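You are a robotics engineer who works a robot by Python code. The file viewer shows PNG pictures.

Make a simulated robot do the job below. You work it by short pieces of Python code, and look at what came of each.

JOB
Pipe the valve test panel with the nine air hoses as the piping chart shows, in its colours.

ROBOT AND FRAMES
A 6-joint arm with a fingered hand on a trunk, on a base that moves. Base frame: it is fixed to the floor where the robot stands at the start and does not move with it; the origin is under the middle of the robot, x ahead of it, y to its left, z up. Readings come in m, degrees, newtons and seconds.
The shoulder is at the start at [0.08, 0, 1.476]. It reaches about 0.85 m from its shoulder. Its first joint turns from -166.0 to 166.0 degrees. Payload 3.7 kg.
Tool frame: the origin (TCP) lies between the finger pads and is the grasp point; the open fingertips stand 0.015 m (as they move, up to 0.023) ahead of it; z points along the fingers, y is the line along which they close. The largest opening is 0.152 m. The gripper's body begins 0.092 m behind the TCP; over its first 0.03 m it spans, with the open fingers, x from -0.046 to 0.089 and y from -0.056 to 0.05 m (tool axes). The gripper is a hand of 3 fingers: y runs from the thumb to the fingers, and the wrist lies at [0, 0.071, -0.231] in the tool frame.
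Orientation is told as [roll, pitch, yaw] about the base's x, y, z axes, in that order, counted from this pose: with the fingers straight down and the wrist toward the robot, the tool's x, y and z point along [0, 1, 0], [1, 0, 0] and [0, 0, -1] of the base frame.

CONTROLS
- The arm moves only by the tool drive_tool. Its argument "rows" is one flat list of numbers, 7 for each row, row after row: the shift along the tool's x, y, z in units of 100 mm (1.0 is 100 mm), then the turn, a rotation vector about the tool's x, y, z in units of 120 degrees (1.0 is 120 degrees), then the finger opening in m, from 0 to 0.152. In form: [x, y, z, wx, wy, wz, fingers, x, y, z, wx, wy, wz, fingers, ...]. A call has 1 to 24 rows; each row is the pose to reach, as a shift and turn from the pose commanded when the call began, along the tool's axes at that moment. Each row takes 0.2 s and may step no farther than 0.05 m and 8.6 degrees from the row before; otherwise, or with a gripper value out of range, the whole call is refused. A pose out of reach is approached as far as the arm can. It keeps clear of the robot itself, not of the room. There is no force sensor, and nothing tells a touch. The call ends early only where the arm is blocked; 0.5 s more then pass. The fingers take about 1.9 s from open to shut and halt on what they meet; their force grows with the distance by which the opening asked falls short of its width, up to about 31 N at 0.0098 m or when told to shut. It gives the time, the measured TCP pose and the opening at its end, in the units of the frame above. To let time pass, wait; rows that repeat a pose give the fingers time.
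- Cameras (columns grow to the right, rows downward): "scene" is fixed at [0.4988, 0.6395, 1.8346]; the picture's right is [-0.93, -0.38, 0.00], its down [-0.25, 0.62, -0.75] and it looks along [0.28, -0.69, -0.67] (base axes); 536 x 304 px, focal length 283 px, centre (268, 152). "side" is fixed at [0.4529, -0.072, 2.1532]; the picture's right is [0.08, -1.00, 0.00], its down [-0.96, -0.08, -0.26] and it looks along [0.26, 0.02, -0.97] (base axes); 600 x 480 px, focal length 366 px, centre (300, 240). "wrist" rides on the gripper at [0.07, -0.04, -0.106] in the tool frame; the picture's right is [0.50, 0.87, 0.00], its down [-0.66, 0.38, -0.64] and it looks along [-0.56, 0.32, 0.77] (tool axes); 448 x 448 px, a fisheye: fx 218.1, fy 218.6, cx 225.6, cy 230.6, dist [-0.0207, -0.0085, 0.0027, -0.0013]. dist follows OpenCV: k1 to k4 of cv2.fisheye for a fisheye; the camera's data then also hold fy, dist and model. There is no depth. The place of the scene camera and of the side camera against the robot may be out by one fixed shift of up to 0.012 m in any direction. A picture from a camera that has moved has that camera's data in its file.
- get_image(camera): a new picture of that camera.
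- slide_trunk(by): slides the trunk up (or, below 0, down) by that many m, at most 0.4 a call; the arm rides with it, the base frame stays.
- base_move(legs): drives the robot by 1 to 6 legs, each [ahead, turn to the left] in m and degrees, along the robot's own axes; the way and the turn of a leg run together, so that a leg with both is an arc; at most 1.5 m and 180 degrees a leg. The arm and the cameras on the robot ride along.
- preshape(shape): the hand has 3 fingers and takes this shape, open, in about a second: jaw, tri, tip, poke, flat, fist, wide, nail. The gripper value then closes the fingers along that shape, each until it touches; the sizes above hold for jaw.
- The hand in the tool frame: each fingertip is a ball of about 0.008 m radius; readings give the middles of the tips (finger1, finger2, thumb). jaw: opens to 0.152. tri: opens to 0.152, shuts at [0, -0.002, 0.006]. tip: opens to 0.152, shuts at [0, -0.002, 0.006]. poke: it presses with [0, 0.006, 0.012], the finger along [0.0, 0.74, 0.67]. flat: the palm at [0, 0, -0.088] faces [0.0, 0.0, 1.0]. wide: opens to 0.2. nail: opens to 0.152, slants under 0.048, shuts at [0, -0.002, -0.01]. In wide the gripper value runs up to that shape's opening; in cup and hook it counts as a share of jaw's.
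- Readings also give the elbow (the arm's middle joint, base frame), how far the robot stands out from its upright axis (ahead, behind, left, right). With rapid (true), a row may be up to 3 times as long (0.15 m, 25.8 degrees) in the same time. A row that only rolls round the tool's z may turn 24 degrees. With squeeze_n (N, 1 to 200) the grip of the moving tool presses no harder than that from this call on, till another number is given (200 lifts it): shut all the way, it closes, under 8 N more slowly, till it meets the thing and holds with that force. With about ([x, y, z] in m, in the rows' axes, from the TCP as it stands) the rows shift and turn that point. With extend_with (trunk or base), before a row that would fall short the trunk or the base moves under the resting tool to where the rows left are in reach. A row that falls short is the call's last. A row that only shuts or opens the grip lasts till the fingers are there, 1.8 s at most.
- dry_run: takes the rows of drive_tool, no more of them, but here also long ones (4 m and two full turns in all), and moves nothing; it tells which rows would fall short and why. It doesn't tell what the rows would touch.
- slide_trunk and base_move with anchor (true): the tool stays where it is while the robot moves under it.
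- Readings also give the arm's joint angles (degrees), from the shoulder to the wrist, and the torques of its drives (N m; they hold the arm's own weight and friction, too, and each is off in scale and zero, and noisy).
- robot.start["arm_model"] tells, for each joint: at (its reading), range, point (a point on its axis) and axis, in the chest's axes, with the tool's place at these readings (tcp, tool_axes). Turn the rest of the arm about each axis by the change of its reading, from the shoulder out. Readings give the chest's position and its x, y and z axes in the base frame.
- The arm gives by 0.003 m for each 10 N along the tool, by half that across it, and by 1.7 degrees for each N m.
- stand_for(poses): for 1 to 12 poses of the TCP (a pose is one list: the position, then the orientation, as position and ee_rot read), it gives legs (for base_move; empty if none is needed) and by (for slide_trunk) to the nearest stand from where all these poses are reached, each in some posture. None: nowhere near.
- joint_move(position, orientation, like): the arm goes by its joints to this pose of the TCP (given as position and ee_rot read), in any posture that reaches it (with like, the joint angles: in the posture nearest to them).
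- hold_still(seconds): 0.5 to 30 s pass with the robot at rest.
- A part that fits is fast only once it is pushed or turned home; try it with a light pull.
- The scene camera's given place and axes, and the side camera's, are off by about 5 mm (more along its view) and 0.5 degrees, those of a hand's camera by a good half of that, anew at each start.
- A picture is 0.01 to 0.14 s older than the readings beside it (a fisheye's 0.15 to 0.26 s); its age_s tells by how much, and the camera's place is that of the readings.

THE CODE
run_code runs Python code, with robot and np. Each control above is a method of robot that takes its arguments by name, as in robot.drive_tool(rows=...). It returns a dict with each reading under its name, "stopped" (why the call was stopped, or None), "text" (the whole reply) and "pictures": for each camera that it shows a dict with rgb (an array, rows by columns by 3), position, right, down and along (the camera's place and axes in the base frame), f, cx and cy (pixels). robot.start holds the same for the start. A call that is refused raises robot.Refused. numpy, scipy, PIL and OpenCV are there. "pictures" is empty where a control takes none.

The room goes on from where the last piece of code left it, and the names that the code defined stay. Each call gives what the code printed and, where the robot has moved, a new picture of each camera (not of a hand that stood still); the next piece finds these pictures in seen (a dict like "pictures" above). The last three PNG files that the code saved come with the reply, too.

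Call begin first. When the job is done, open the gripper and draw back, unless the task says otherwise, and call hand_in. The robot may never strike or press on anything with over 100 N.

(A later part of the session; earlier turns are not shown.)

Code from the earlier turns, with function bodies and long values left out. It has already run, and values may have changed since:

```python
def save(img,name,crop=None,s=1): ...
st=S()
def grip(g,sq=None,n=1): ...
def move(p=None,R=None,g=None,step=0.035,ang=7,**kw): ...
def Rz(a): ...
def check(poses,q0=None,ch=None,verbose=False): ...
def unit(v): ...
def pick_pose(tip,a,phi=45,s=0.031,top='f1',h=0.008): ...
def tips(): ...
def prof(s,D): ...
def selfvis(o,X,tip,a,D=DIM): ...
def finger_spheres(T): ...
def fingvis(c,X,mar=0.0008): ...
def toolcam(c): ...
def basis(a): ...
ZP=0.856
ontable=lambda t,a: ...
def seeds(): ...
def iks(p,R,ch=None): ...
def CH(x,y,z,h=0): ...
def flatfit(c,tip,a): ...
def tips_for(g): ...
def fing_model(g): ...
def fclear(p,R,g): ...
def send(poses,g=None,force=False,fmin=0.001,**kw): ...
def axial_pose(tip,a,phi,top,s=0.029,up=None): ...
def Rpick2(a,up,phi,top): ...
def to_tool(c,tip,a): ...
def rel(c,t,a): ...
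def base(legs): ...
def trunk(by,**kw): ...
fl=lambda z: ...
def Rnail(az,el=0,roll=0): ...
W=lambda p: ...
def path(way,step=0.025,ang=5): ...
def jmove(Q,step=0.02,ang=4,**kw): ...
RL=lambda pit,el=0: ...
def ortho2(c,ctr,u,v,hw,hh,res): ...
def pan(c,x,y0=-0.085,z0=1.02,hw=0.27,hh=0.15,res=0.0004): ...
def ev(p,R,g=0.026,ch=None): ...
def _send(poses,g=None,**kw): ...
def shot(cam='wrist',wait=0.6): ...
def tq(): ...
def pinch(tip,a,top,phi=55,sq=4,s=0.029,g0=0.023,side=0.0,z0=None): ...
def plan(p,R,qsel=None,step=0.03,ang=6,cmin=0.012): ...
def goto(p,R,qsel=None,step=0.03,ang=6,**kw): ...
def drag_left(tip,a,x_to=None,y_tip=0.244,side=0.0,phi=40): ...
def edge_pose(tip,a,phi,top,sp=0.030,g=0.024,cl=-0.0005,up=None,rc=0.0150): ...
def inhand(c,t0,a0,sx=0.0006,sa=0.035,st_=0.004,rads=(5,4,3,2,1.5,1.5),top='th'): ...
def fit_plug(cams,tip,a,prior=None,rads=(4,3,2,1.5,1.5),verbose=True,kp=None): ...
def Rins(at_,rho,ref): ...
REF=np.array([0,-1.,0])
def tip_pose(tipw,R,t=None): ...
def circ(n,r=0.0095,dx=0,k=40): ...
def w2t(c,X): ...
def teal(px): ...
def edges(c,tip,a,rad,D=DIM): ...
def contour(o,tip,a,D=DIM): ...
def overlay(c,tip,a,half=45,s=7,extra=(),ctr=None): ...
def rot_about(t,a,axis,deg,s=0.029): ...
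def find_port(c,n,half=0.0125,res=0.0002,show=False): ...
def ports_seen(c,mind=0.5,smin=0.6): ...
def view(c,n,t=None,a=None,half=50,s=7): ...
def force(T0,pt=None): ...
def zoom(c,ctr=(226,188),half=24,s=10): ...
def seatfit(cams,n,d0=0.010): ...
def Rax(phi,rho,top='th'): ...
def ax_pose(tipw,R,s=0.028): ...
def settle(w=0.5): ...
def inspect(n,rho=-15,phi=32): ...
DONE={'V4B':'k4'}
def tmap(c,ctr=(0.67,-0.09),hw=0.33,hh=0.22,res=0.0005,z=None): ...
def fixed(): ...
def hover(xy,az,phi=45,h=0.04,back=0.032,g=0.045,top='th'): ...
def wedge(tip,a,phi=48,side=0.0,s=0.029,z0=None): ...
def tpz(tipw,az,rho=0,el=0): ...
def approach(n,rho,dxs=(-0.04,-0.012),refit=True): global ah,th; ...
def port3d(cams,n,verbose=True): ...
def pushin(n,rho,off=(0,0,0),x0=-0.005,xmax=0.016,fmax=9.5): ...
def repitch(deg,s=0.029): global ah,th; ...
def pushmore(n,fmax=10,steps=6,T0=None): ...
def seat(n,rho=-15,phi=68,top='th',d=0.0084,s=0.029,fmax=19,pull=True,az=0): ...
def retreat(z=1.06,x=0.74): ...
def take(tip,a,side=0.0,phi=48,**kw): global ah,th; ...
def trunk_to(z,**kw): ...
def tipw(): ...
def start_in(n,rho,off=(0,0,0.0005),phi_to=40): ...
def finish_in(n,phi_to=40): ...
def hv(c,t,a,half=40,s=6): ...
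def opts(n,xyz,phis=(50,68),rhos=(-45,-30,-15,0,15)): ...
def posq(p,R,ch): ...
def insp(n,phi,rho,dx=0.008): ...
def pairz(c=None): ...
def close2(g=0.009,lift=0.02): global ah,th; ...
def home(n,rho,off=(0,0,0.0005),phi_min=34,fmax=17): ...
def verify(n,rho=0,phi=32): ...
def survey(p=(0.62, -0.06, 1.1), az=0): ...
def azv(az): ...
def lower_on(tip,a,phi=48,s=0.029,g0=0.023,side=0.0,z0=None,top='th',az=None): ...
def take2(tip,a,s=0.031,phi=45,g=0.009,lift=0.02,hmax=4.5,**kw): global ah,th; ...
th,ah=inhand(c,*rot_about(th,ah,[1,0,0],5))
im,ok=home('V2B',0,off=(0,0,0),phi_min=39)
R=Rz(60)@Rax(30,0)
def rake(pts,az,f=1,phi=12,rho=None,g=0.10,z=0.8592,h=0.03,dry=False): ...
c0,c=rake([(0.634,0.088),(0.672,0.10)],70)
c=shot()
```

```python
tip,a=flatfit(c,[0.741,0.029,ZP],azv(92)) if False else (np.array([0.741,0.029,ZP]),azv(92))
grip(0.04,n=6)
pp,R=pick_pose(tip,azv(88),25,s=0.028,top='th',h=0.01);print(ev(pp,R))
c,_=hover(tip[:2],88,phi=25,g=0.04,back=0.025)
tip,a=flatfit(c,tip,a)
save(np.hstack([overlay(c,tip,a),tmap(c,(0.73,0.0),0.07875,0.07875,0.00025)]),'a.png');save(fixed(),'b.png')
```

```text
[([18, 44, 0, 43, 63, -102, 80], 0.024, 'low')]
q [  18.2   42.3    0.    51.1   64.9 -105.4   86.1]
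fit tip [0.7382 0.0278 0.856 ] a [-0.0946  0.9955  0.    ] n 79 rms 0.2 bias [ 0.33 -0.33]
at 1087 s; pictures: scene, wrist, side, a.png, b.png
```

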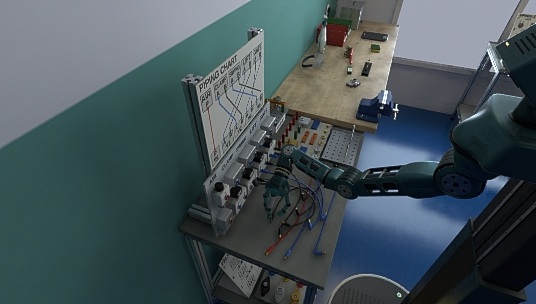

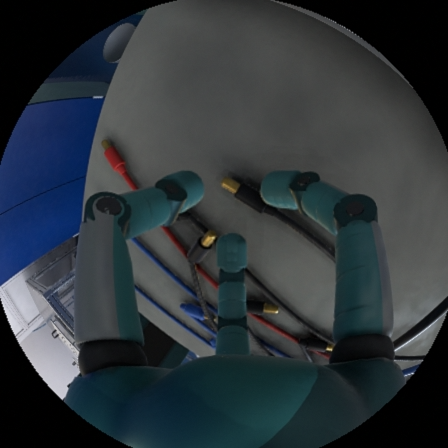

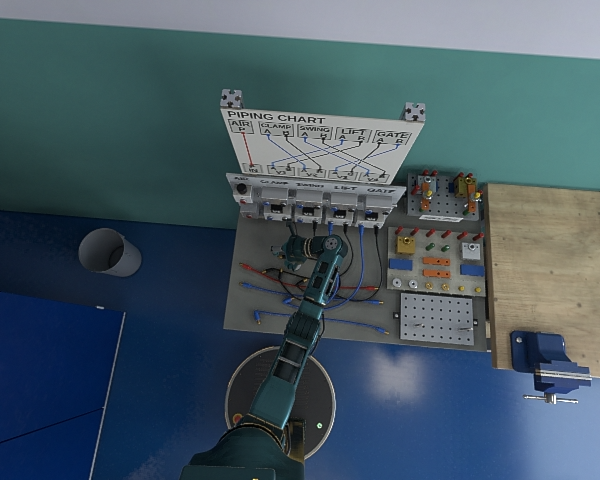

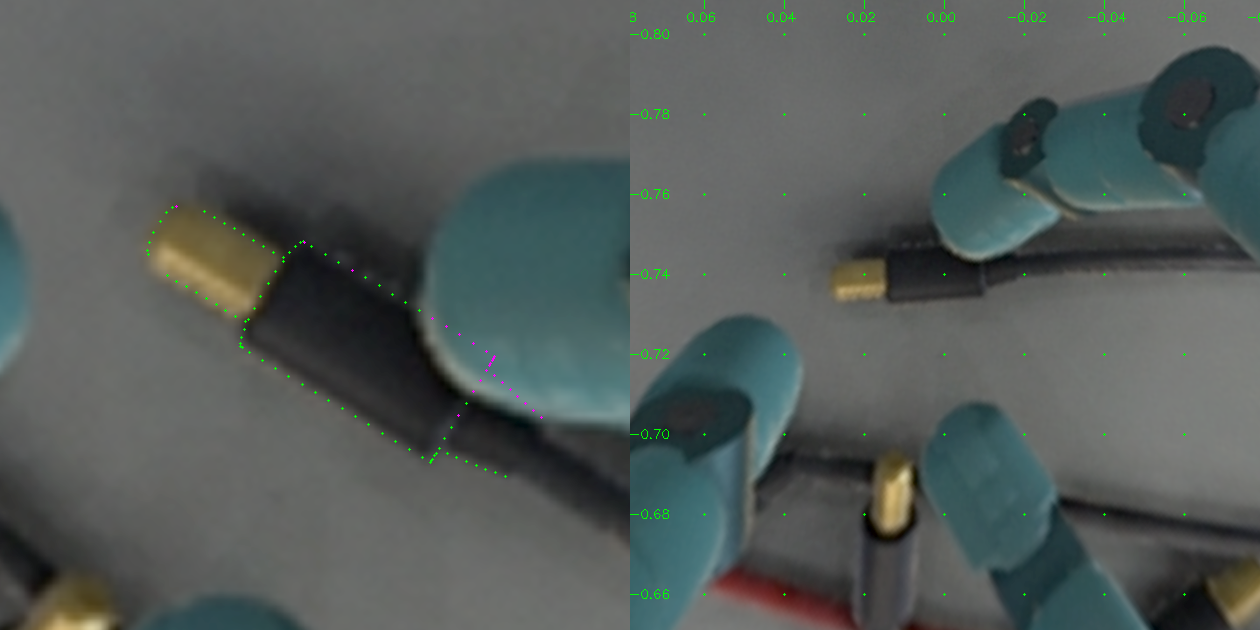

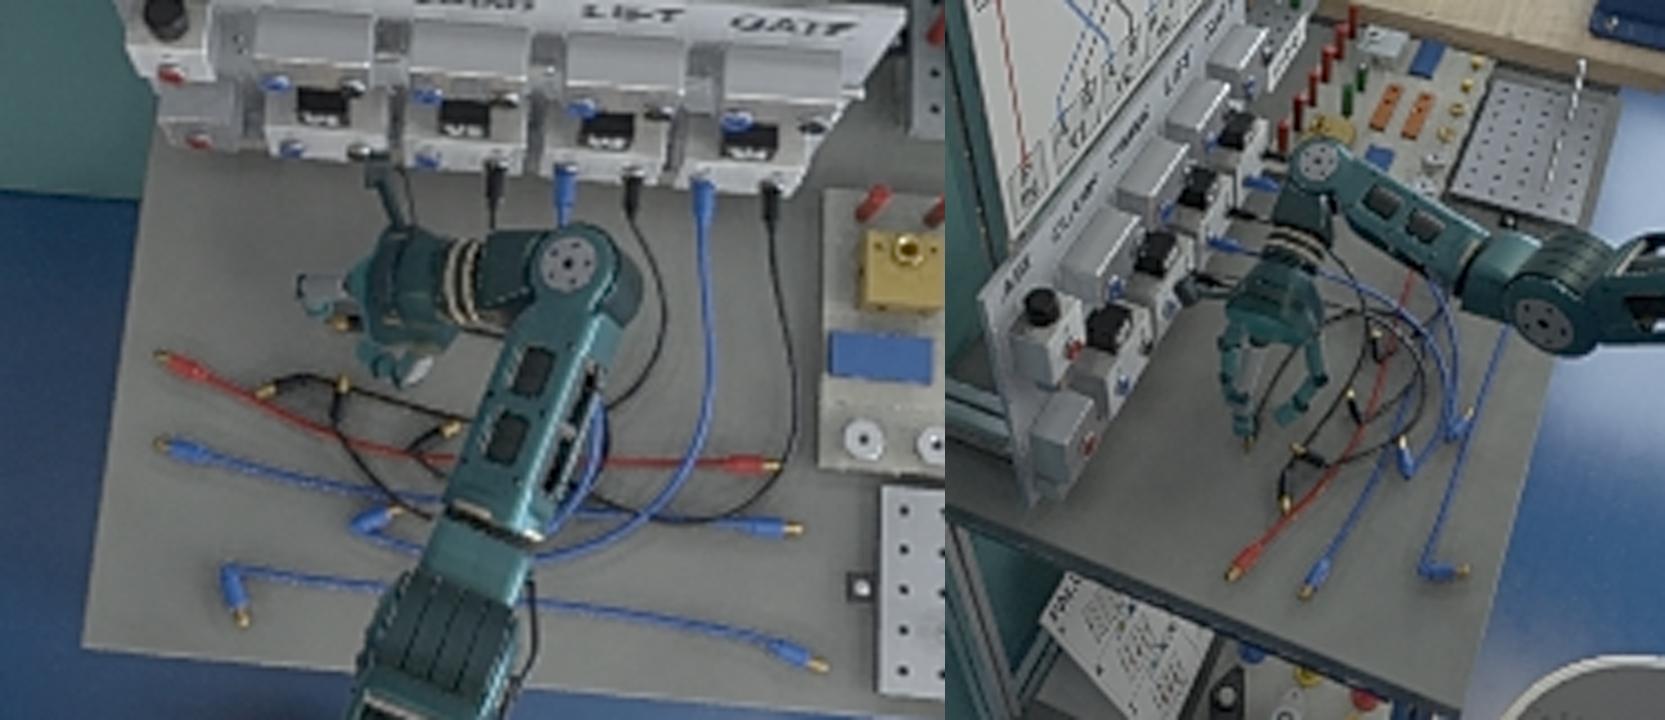

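```python
def setdown(tipxy,az,phi,via=(),h=0.012):
    """carry the pinched plug low over the table and put it down"""
    def P(xy,az_,z):
        R=Rz(az_)@Rins(ah,0,REF);return np.array([xy[0],xy[1],z])-R@th,R
    st.alpha=0.3
    send(path([P(v[:2],v[2],ZP+(v[3] if len(v)>3 else h)) for v in via]+[P(tipxy,az,ZP+h)],0.015,4),quiet=True,force=True)
    p,R=P(tipxy,az,ZP);zmin=(p+(np.array(tips())/1000)@R.T)[:,2].min();p[2]+=max(0,0.8585-zmin)
    move(p,R,step=0.005,quiet=True,force=True);grip(0.03,n=3);move(st.cp+[0,0,0.035],quiet=True,force=True);grip(0.045,n=3)
im,ok=take2(tip,a,s=0.028,phi=28,az=92,lift=0.006);save(im,'a.png')
if ok or st.r['grip_width']>0.009:
    setdown((0.775,0.155),68,28,via=[(0.745,0.10,82)])
    c=shot();save(tmap(c,(0.73,0.09),0.11,0.11,0.0003),'b.png')
```

```text
Traceback (most recent call last):
  File "code139", line 9, in <module>
    im,ok=take2(tip,a,s=0.028,phi=28,az=92,lift=0.006);save(im,'a.png')
          ~~~~~^^^^^^^^^^^^^^^^^^^^^^^^^^^^^^^^^^^^^^^
  File "code130", line 22, in take2
    c0,th,ah,hgt=lower_on(tip,a,phi=phi,s=s,**kw);im=hv(c0,th,ah)
                 ~~~~~~~~^^^^^^^^^^^^^^^^^^^^^^^^
  File "code130", line 7, in lower_on
    ck=check([(pp+[0,0,0.018],R),(pp+[0,0,-0.003],R)]);assert ck['margin']>0.5 and ck['clear'][0]>0.003 and ck['q'][3]>25,ck
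                                                              ^^^^^^^^^^^^^^^^^^^^^^^^^^^^^^^^^^^^^^^^^^^^^^^^^^^^^^^^^^^
AssertionError: {'ok': np.True_, 'margin': np.float64(8.9), 'clear': (np.float64(0.023), 'low'), 'jstep': np.float64(14.7), 'q': array([  18.6,   53. ,    0. ,   20.6,   62.7, -101.6,   66.8])}
at 1090 s; pictures: scene, wrist, side
```

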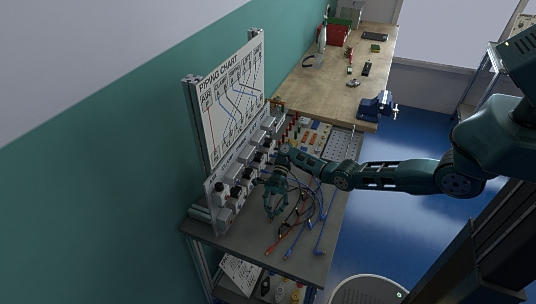

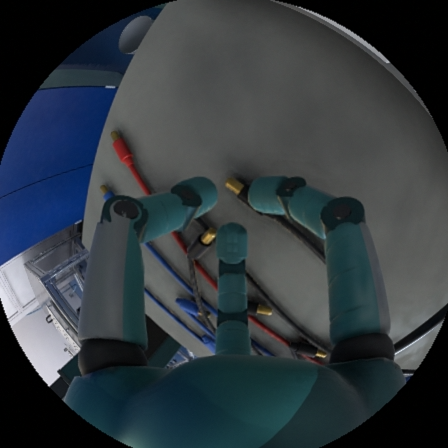

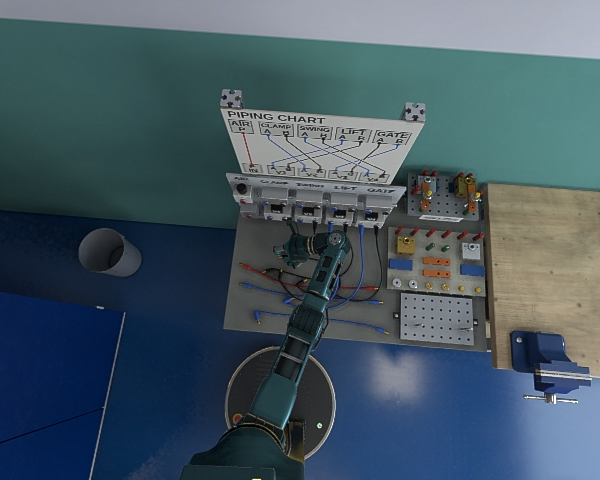

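```python
trunk_to(1.26,anchor=True)
im,ok=take2(tip,a,s=0.028,phi=28,az=92,lift=0.006);save(im,'a.png')
if ok or st.r['grip_width']>0.009:
    setdown((0.775,0.155),68,28,via=[(0.745,0.10,82)])
    c=shot();save(tmap(c,(0.73,0.09),0.11,0.11,0.0003),'b.png')
```

```text
trunk [0.1594, 0.0008, 1.2609] p [0.7416 0.0046 0.8986]
fit tip [0.7384 0.0275 0.856 ] a [-0.1024  0.9947  0.    ] n 72 rms 0.23 bias [ 0.23 -0.23]
[(3.0, [861.2, 861.8], 0.2), (0.0, [860.2, 860.3], 2.3), (-1.5, [860.6, 860.4], 5.7)]
fit tip [-0.0016 -0.0145  0.0237] a [-0.015  -0.8835  0.4682] n 67 rms 0.28 bias [0.11 0.33]
pair above axis 4.5 lateral 0.3 station 28.7 29.5
0.0173 [[12.5, 6.7, 3.5], [-11.6, 7.0, 4.0], [-0.1, -7.1, 1.4]]
0.0172 [[11.4, 5.4, 3.4], [-10.9, 6.1, 3.0], [-0.1, -5.0, 1.0]]
0.0172 [[11.4, 5.4, 3.4], [-10.9, 6.1, 3.0], [-0.1, -5.0, 1.0]]
fit tip [-0.0013 -0.0144  0.0232] a [-0.0342 -0.8602  0.5089] n 30 rms 0.23 bias [-0.11 -0.27]
[(27.5, [11.8, -3.9, -5.8]), (27.6, [-10.5, -3.2, -6.2]), (19.4, [0.6, -7.3, -12.3])]
held True
at 1111 s; pictures: scene, wrist, side, a.png, b.png
```

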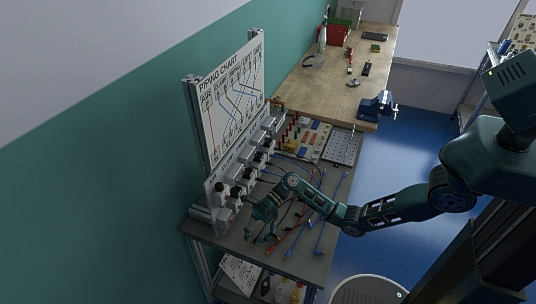

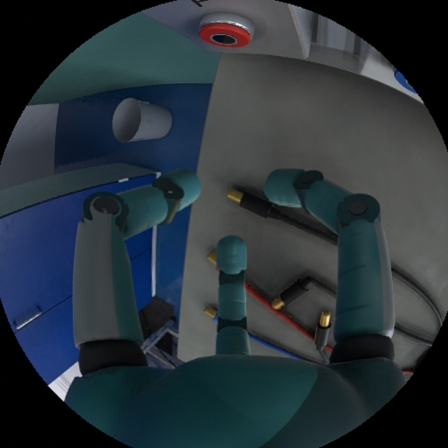

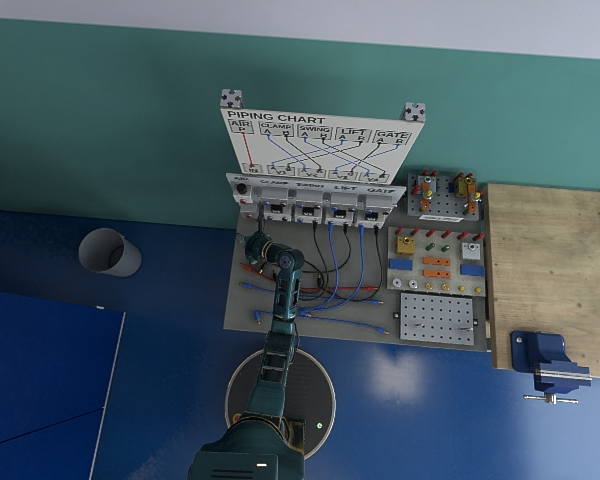

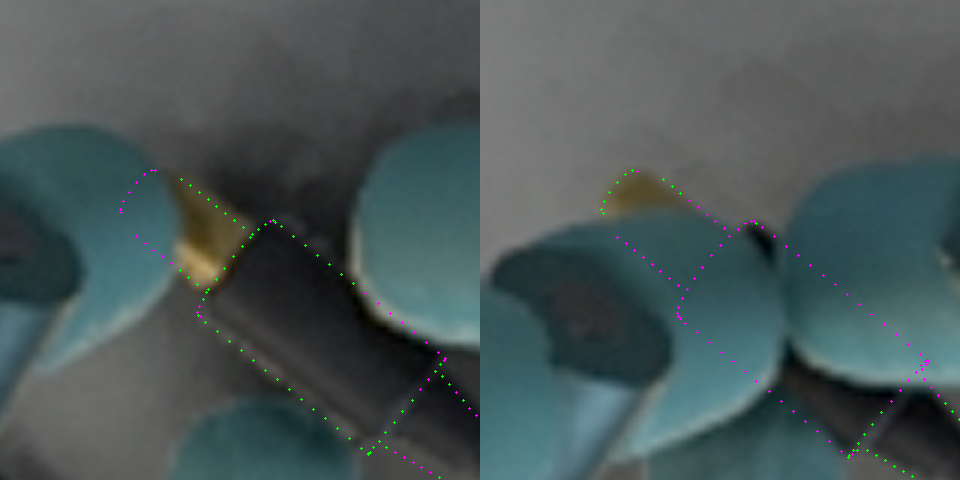

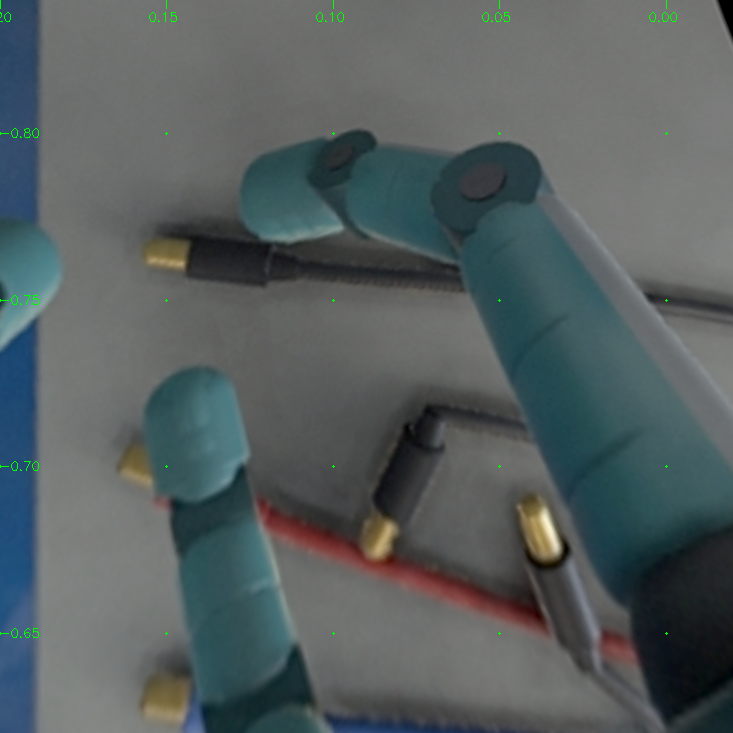

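```python
def base_to_y(y,x=0.158):
    bx,by,h=st.r['robot x, y, heading'];d=np.array([x-bx,y-by]);L=np.linalg.norm(d);ang=np.degrees(np.arctan2(d[1],d[0]))
    if ang<0: ang+=180;L=-L
    base([[0,float(ang-h)],[float(L),0],[0,float(-ang)]])
move(st.cp+[-0.02,0,0.08],quiet=True)
trunk_to(1.36)
goto(np.array([0.66,0.08,1.10]),Rz(50)@Rax(45,0),quiet=True);print(st.q)
base_to_y(0.11)
save(fixed(),'b.png')
```

```text
trunk [0.1588, 0.0014, 1.3569] p [0.745  0.1327 1.0801]
[ 17.   12.3   0.  129.6  67.9 -79.7 145.2]
base [0.1585, 0.1126, 0.3] p [0.6594 0.1886 1.1011] [0.544, 0.268, 0.304, 0.304]
at 1124 s; pictures: scene, wrist, side, b.png
```

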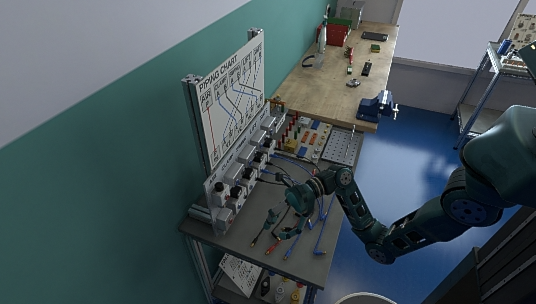

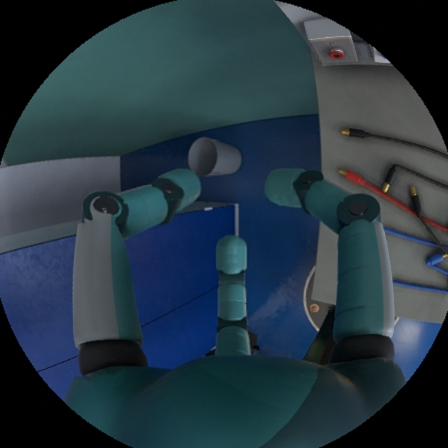

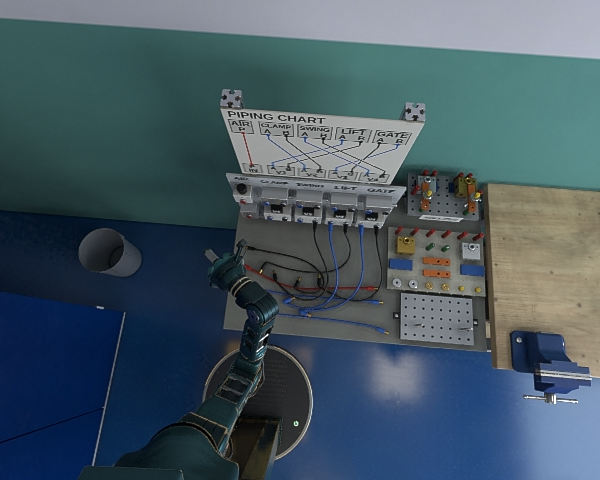

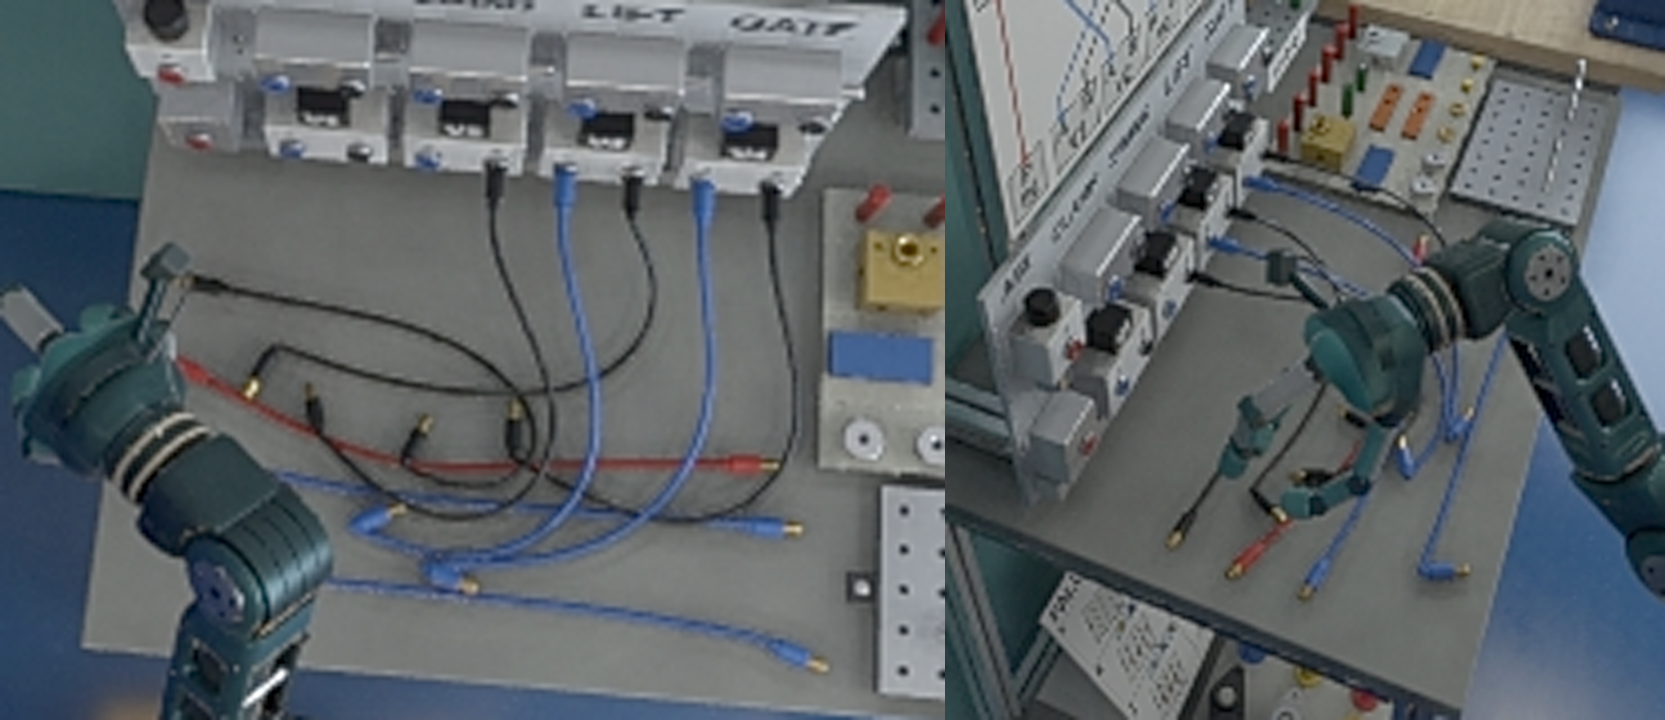

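```python
def close2(g=0.009,lift=0.02,short=0.0062):
    global th,ah
    grip(0.013,sq=30,n=3);w=st.r['grip_width'];print(w,tips());grip(g,n=3);w=st.r['grip_width'];print(w,tips())
    held=w>g+0.0015
    if held and w-g<0.004: grip(round(min(g-0.0032,w-short),4),n=3);print(st.g,st.r['grip_width'],tips())
    move(st.cp+[0,0,0.006],step=0.002,force=True,quiet=True);move(st.cp+[0,0,lift],step=0.005,force=True,quiet=True);st.alpha=0.3
    c=shot();print(st.r['grip_width'],tips());th,ah=inhand(c,th,ah);print([(float(r[0]),r[2]) for r in rel(c,th,ah)])
    return hv(c,th,ah),st.r['grip_width']>st.g+0.002
trunk_to(1.33,anchor=True)
for az in (82,78): print(ev(*pick_pose([0.632,0.157,ZP],azv(az),45,s=0.031,top='th',h=0.01)))
c,a=hover([0.632,0.157],78)
tip,a=flatfit(c,[0.632,0.157,ZP],azv(82))
save(np.hstack([overlay(c,tip,a),tmap(c,(0.63,0.12),0.07875,0.07875,0.00025)]),'a.png')
```

```text
trunk [0.1582, 0.1103, 1.3332] p [0.6589 0.189  1.1012]
[([29, 20, 0, 69, 84, -110, 87], 0.046, 'table')]
[([29, 17, 0, 74, 85, -107, 89], 0.046, 'table')]
q [  30.    16.3    0.    79.9   86.8 -108.    94.8]
fit tip [0.6334 0.1569 0.856 ] a [ 0.1812  0.9834 -0.    ] n 84 rms 0.26 bias [-0.24  0.19]
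at 1129 s; pictures: scene, wrist, side, a.png
```

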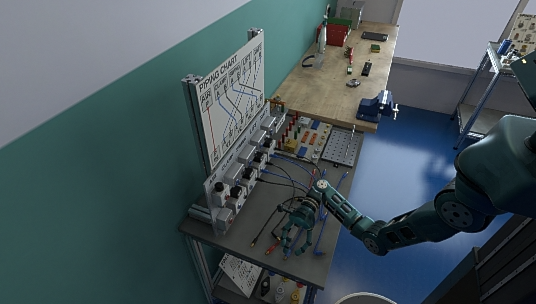

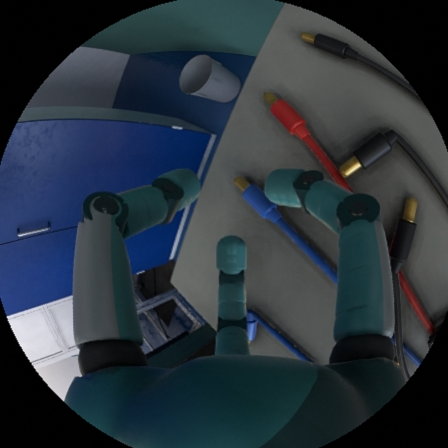

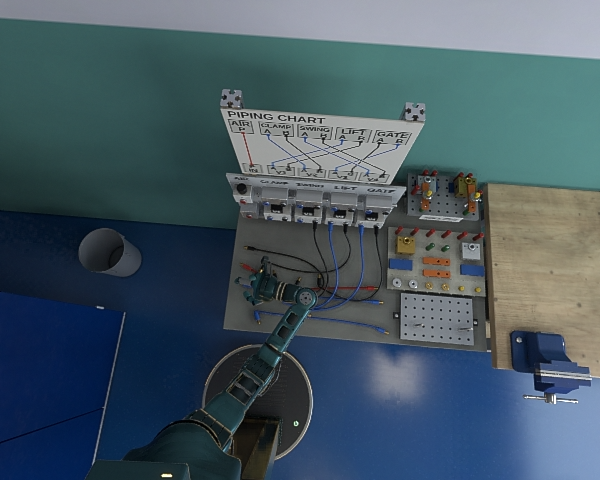

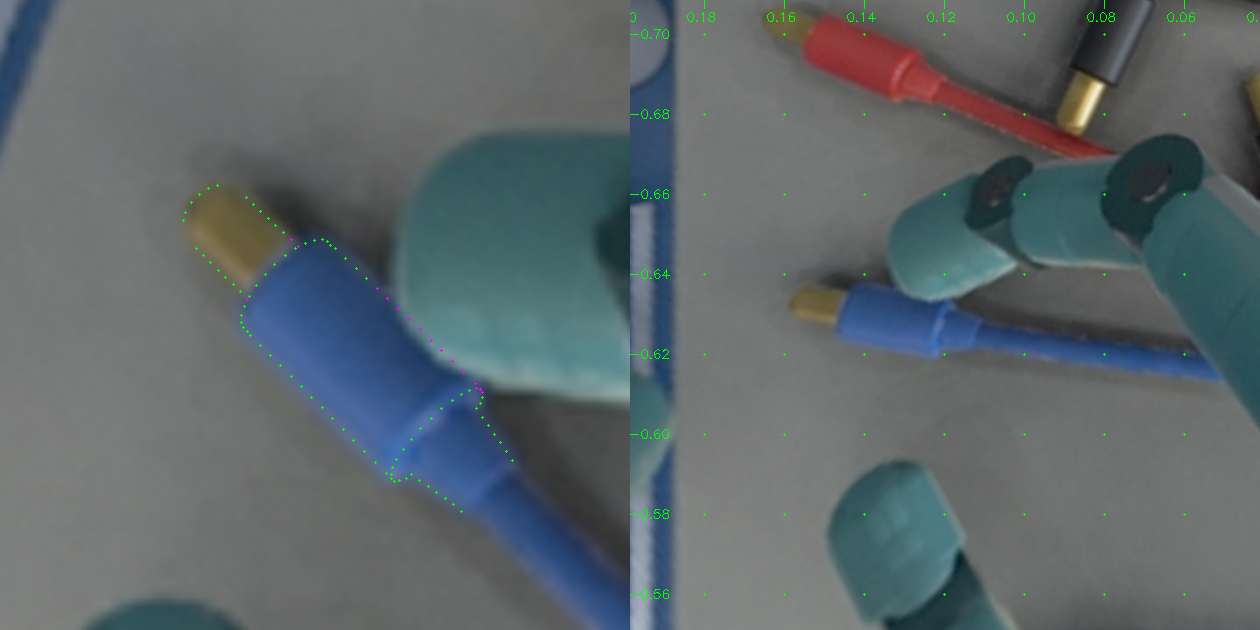

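```python
im,ok=take2(tip,a,phi=42);save(im,'a.png')
if ok:
    send(path([tpz([0.635,0.19,0.94],80),tpz([0.65,0.21,1.04],70),tpz([0.68,0.19,1.11],55)],0.025,5),quiet=True)
    trunk_to(1.47)
    c=shot();th,ah=inhand(c,th,ah);print(tips(),tipw(),st.q);save(np.hstack([im,hv(c,th,ah)]),'a.png')
save(fixed(),'b.png')
```

```text
fit tip [0.6337 0.1557 0.856 ] a [ 0.1775  0.9841 -0.    ] n 70 rms 0.25 bias [-0.08  0.14]
[(3.0, [860.9, 860.8], 0.2), (0.0, [859.8, 860.0], 2.1), (-1.5, [859.3, 859.3], 3.6)]
fit tip [-0.0016 -0.0126  0.0304] a [-0.0037 -0.7421  0.6703] n 83 rms 0.27 bias [-0.06  0.26]
pair above axis 3.0 lateral 2.2 station 33.4 33.9
0.0127 [[13.5, 8.8, 7.1], [-14.4, 8.2, 5.3], [0.0, -14.5, 6.4]]
0.0109 [[12.9, 6.1, 6.0], [-13.4, 7.3, 5.2], [0.1, -10.6, 5.5]]
0.0047 0.0095 [[10.3, 7.3, 6.8], [-11.4, 6.9, 6.2], [0.1, -1.8, -0.1]]
0.0094 [[11.0, 6.1, 4.5], [-9.6, 5.6, 5.1], [0.7, -0.4, -0.6]]
fit tip [-0.0007 -0.0119  0.032 ] a [-0.0297 -0.6893  0.7238] n 32 rms 0.17 bias [-0.38  0.08]
[(32.7, [10.7, -4.5, -3.9]), (31.3, [-9.9, -4.1, -4.3]), (31.6, [0.4, -10.3, -9.8])]
held True
trunk [0.1584, 0.1099, 1.4671] p [0.6644 0.1648 1.2656]
fit tip [-0.0007 -0.0121  0.0323] a [-0.0142 -0.6909  0.7229] n 30 rms 0.22 bias [-0.38 -0.05]
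[[9.6, 6.3, 4.8], [-9.6, 5.6, 5.1], [0.7, -0.4, -0.6]] [0.6823 0.1917 1.2534] [ 23.4  21.3   0.  126.7  79.3 -84.7 148.8]
at 1152 s; pictures: scene, wrist, side, a.png, b.png
```

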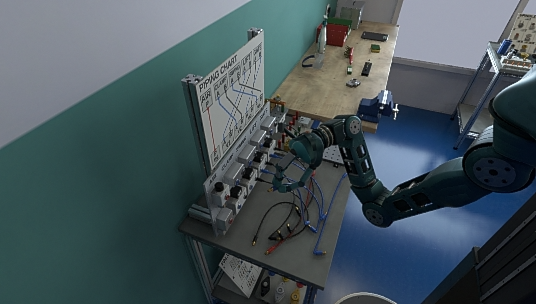

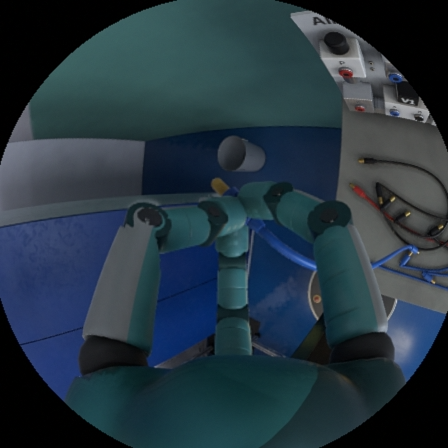

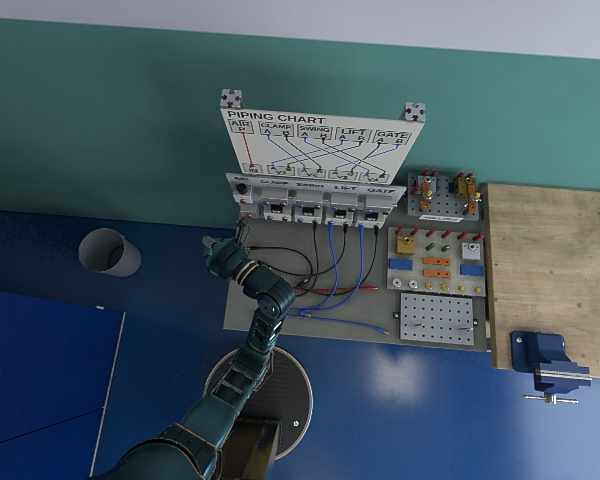

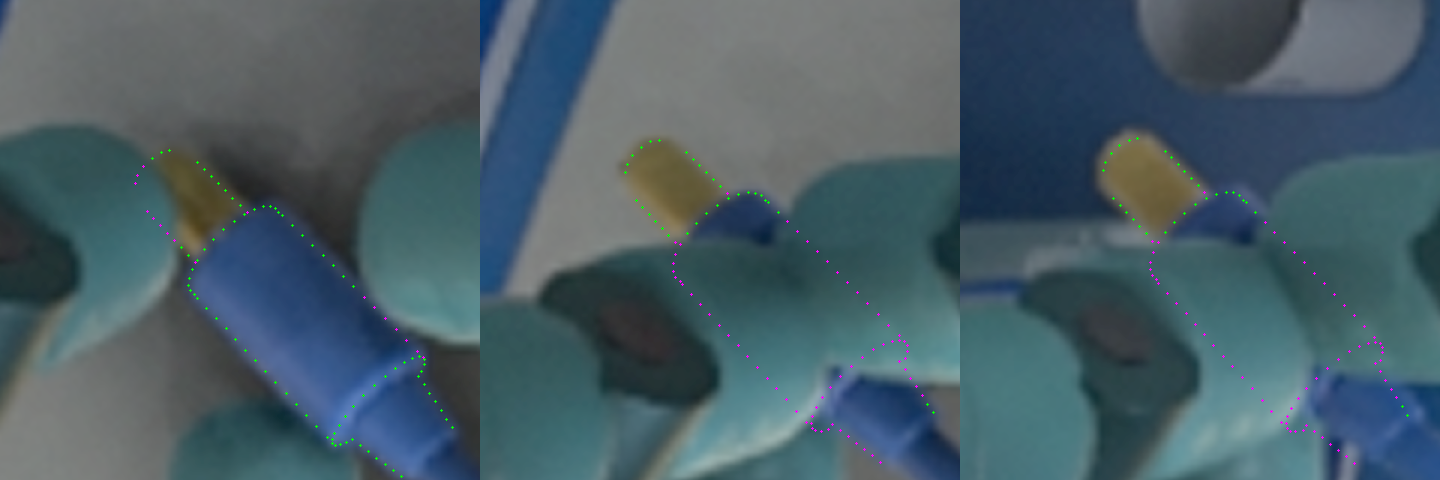

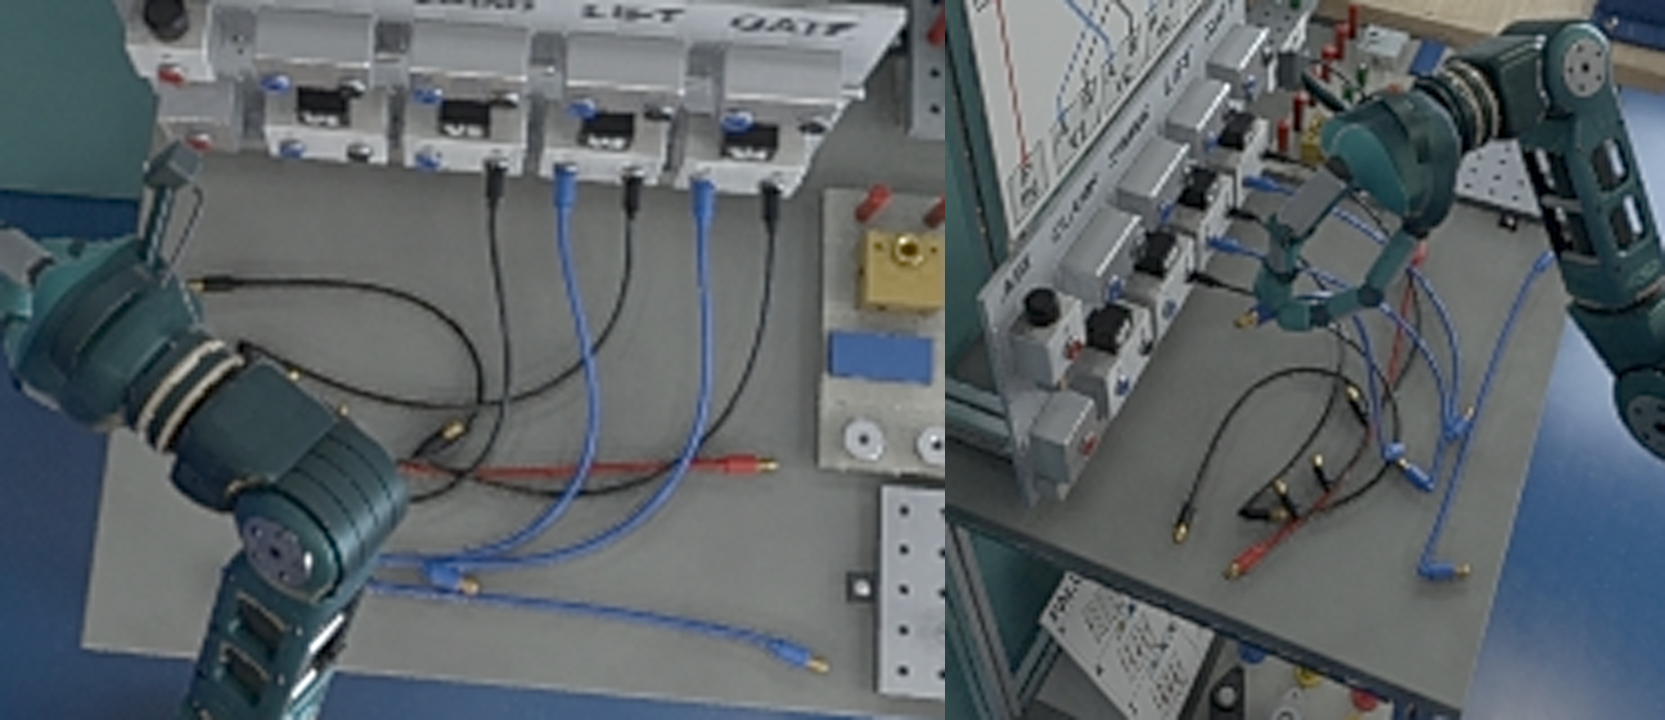

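```python
z=tipw()[2]
send(path([tpz([0.715,0.175,z+0.02],30,-12)],0.012,3),quiet=True);settle(1.0)
trunk_to(1.39)
send(path([tpz([0.74,0.10,1.10],15,-10),tpz([0.77,0.0,1.02],5,-5),tpz([0.785,-0.04,0.97],0,0)],0.02,4),quiet=True)
c=shot();th,ah=inhand(c,*rot_about(th,ah,[1,0,0],5))
ims,c=approach('V2A',-5,(-0.04,-0.012));print(rel(c,th,ah))
save(np.hstack(ims),'a.png');save(fixed(),'b.png')
```

```text
trunk [0.1588, 0.1102, 1.3895] p [0.6857 0.1623 1.216 ]
fit tip [ 0.0005 -0.0136  0.0314] a [-0.0006 -0.7504  0.661 ] n 34 rms 0.14 bias [-0.16  0.1 ]
fit tip [ 0.0002 -0.0136  0.0317] a [-0.0078 -0.7556  0.655 ] n 33 rms 0.15 bias [-0.26  0.08]
-0.04 tip-port [-39.8   0.3  -0. ] axis [1.    0.004 0.009] port (array([ 0.    , -0.0008,  0.001 ]), 0.8347800374031067, 0.8815702199935913)
fit tip [ 0.0004 -0.0137  0.0315] a [-0.0029 -0.7595  0.6505] n 33 rms 0.13 bias [-0.03  0.1 ]
-0.012 tip-port [-12.6   1.1  -0.9] axis [ 1.    -0.003  0.007] port (array([ 0.    , -0.0004,  0.0014]), 0.8897907137870789, 1.0)
q [ 21.   14.9   0.   86.1  44.9 -27.8 130.3] [[11.3, 5.2, 5.3], [-9.6, 5.6, 5.1], [0.7, -0.4, -0.6]]
[(np.float64(31.4), np.float64(13.2), [10.8, -5.0, -5.8]), (np.float64(31.8), np.float64(12.6), [-10.1, -4.9, -5.7]), (np.float64(31.0), np.float64(15.8), [0.2, -10.3, -12.0])]
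at 1165 s; pictures: scene, wrist, side, a.png, b.png
```

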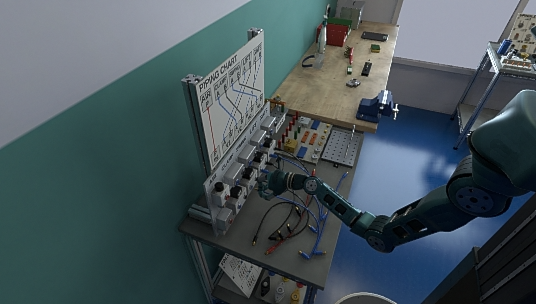

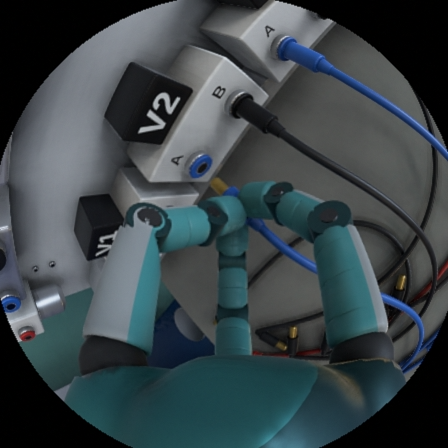

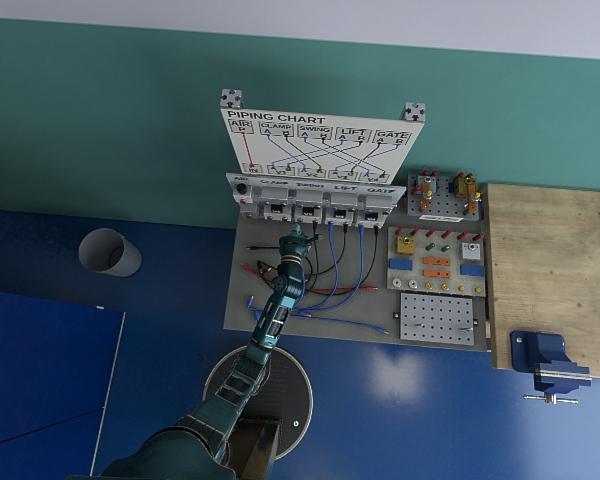

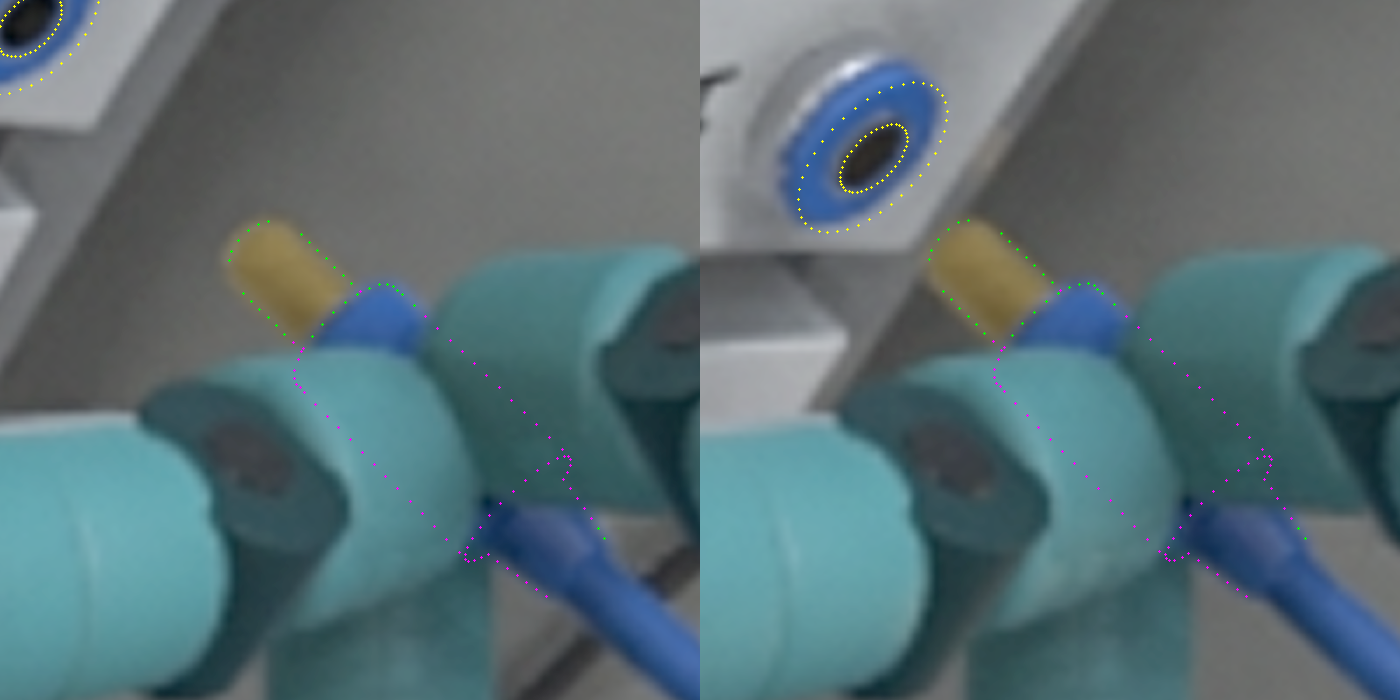

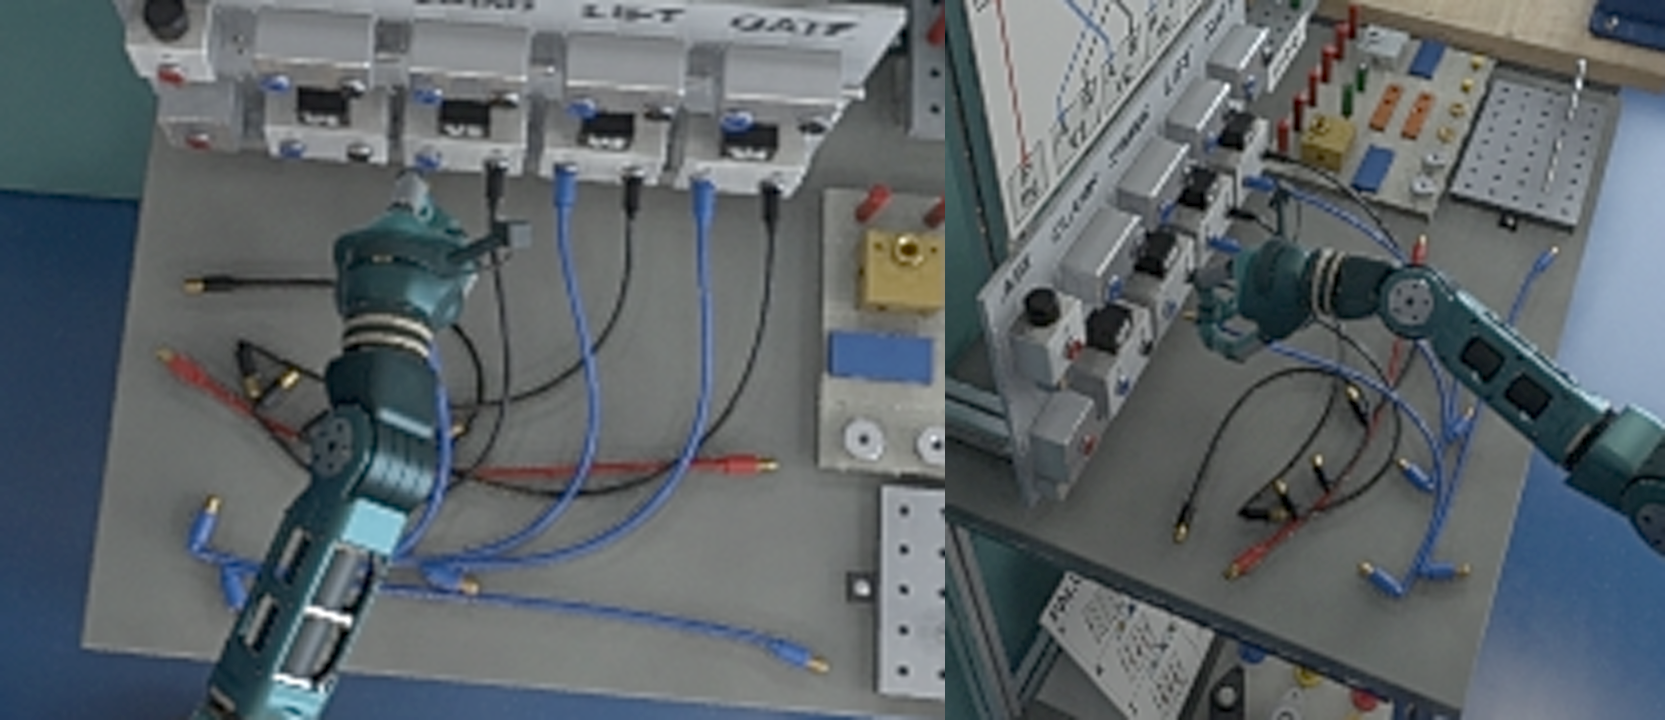

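```python
im,ok=home('V2A',-5,off=(0,-0.0003,0.0003),phi_min=36);save(im,'a.png')
if ok: save(verify('V2A',-5),'b.png')
```

```text
[(-2, -2.6, [-0.3, 0.1, -0.0]), (0, -2.0, [-0.2, 0.0, -0.1]), (2, 0.7, [0.3, -0.1, -0.2]), (4, 2.3, [-0.5, 0.4, -0.8]), (6, 4.3, [-3.4, 0.6, -0.6]), (8, 5.3, [-4.9, 0.7, -0.1]), (10, 6.3, [-3.9, 0.5, 0.2]), (12, 8.5, [-6.0, 0.6, -0.2]), (14, 7.7, [-7.9, 0.4, -0.1]), (16, 9.7, [-11.0, 0.6, 0.6]), (18, 11.6, [-11.7, 0.5, 0.3]), (20, 13.6, [-11.7, 0.6, -0.0]), (22, 16.0, [-10.2, 0.1, 0.2]), (24, 16.6, [-12.0, 1.1, 1.4]), (26, 17.7, [-13.8, 0.5, 1.3])] [[11.3, 5.2, 5.3], [-9.6, 5.6, 5.1], [0.7, -0.4, -0.6]]
fit tip [ 0.8623 -0.0412  0.9452] a [ 0.9994 -0.012   0.0318] n 78 rms 0.3 bias [0.   0.16]
V2A depth [13.7 -0.3  0. ]
at 1187 s; pictures: scene, wrist, side, a.png, b.png
```

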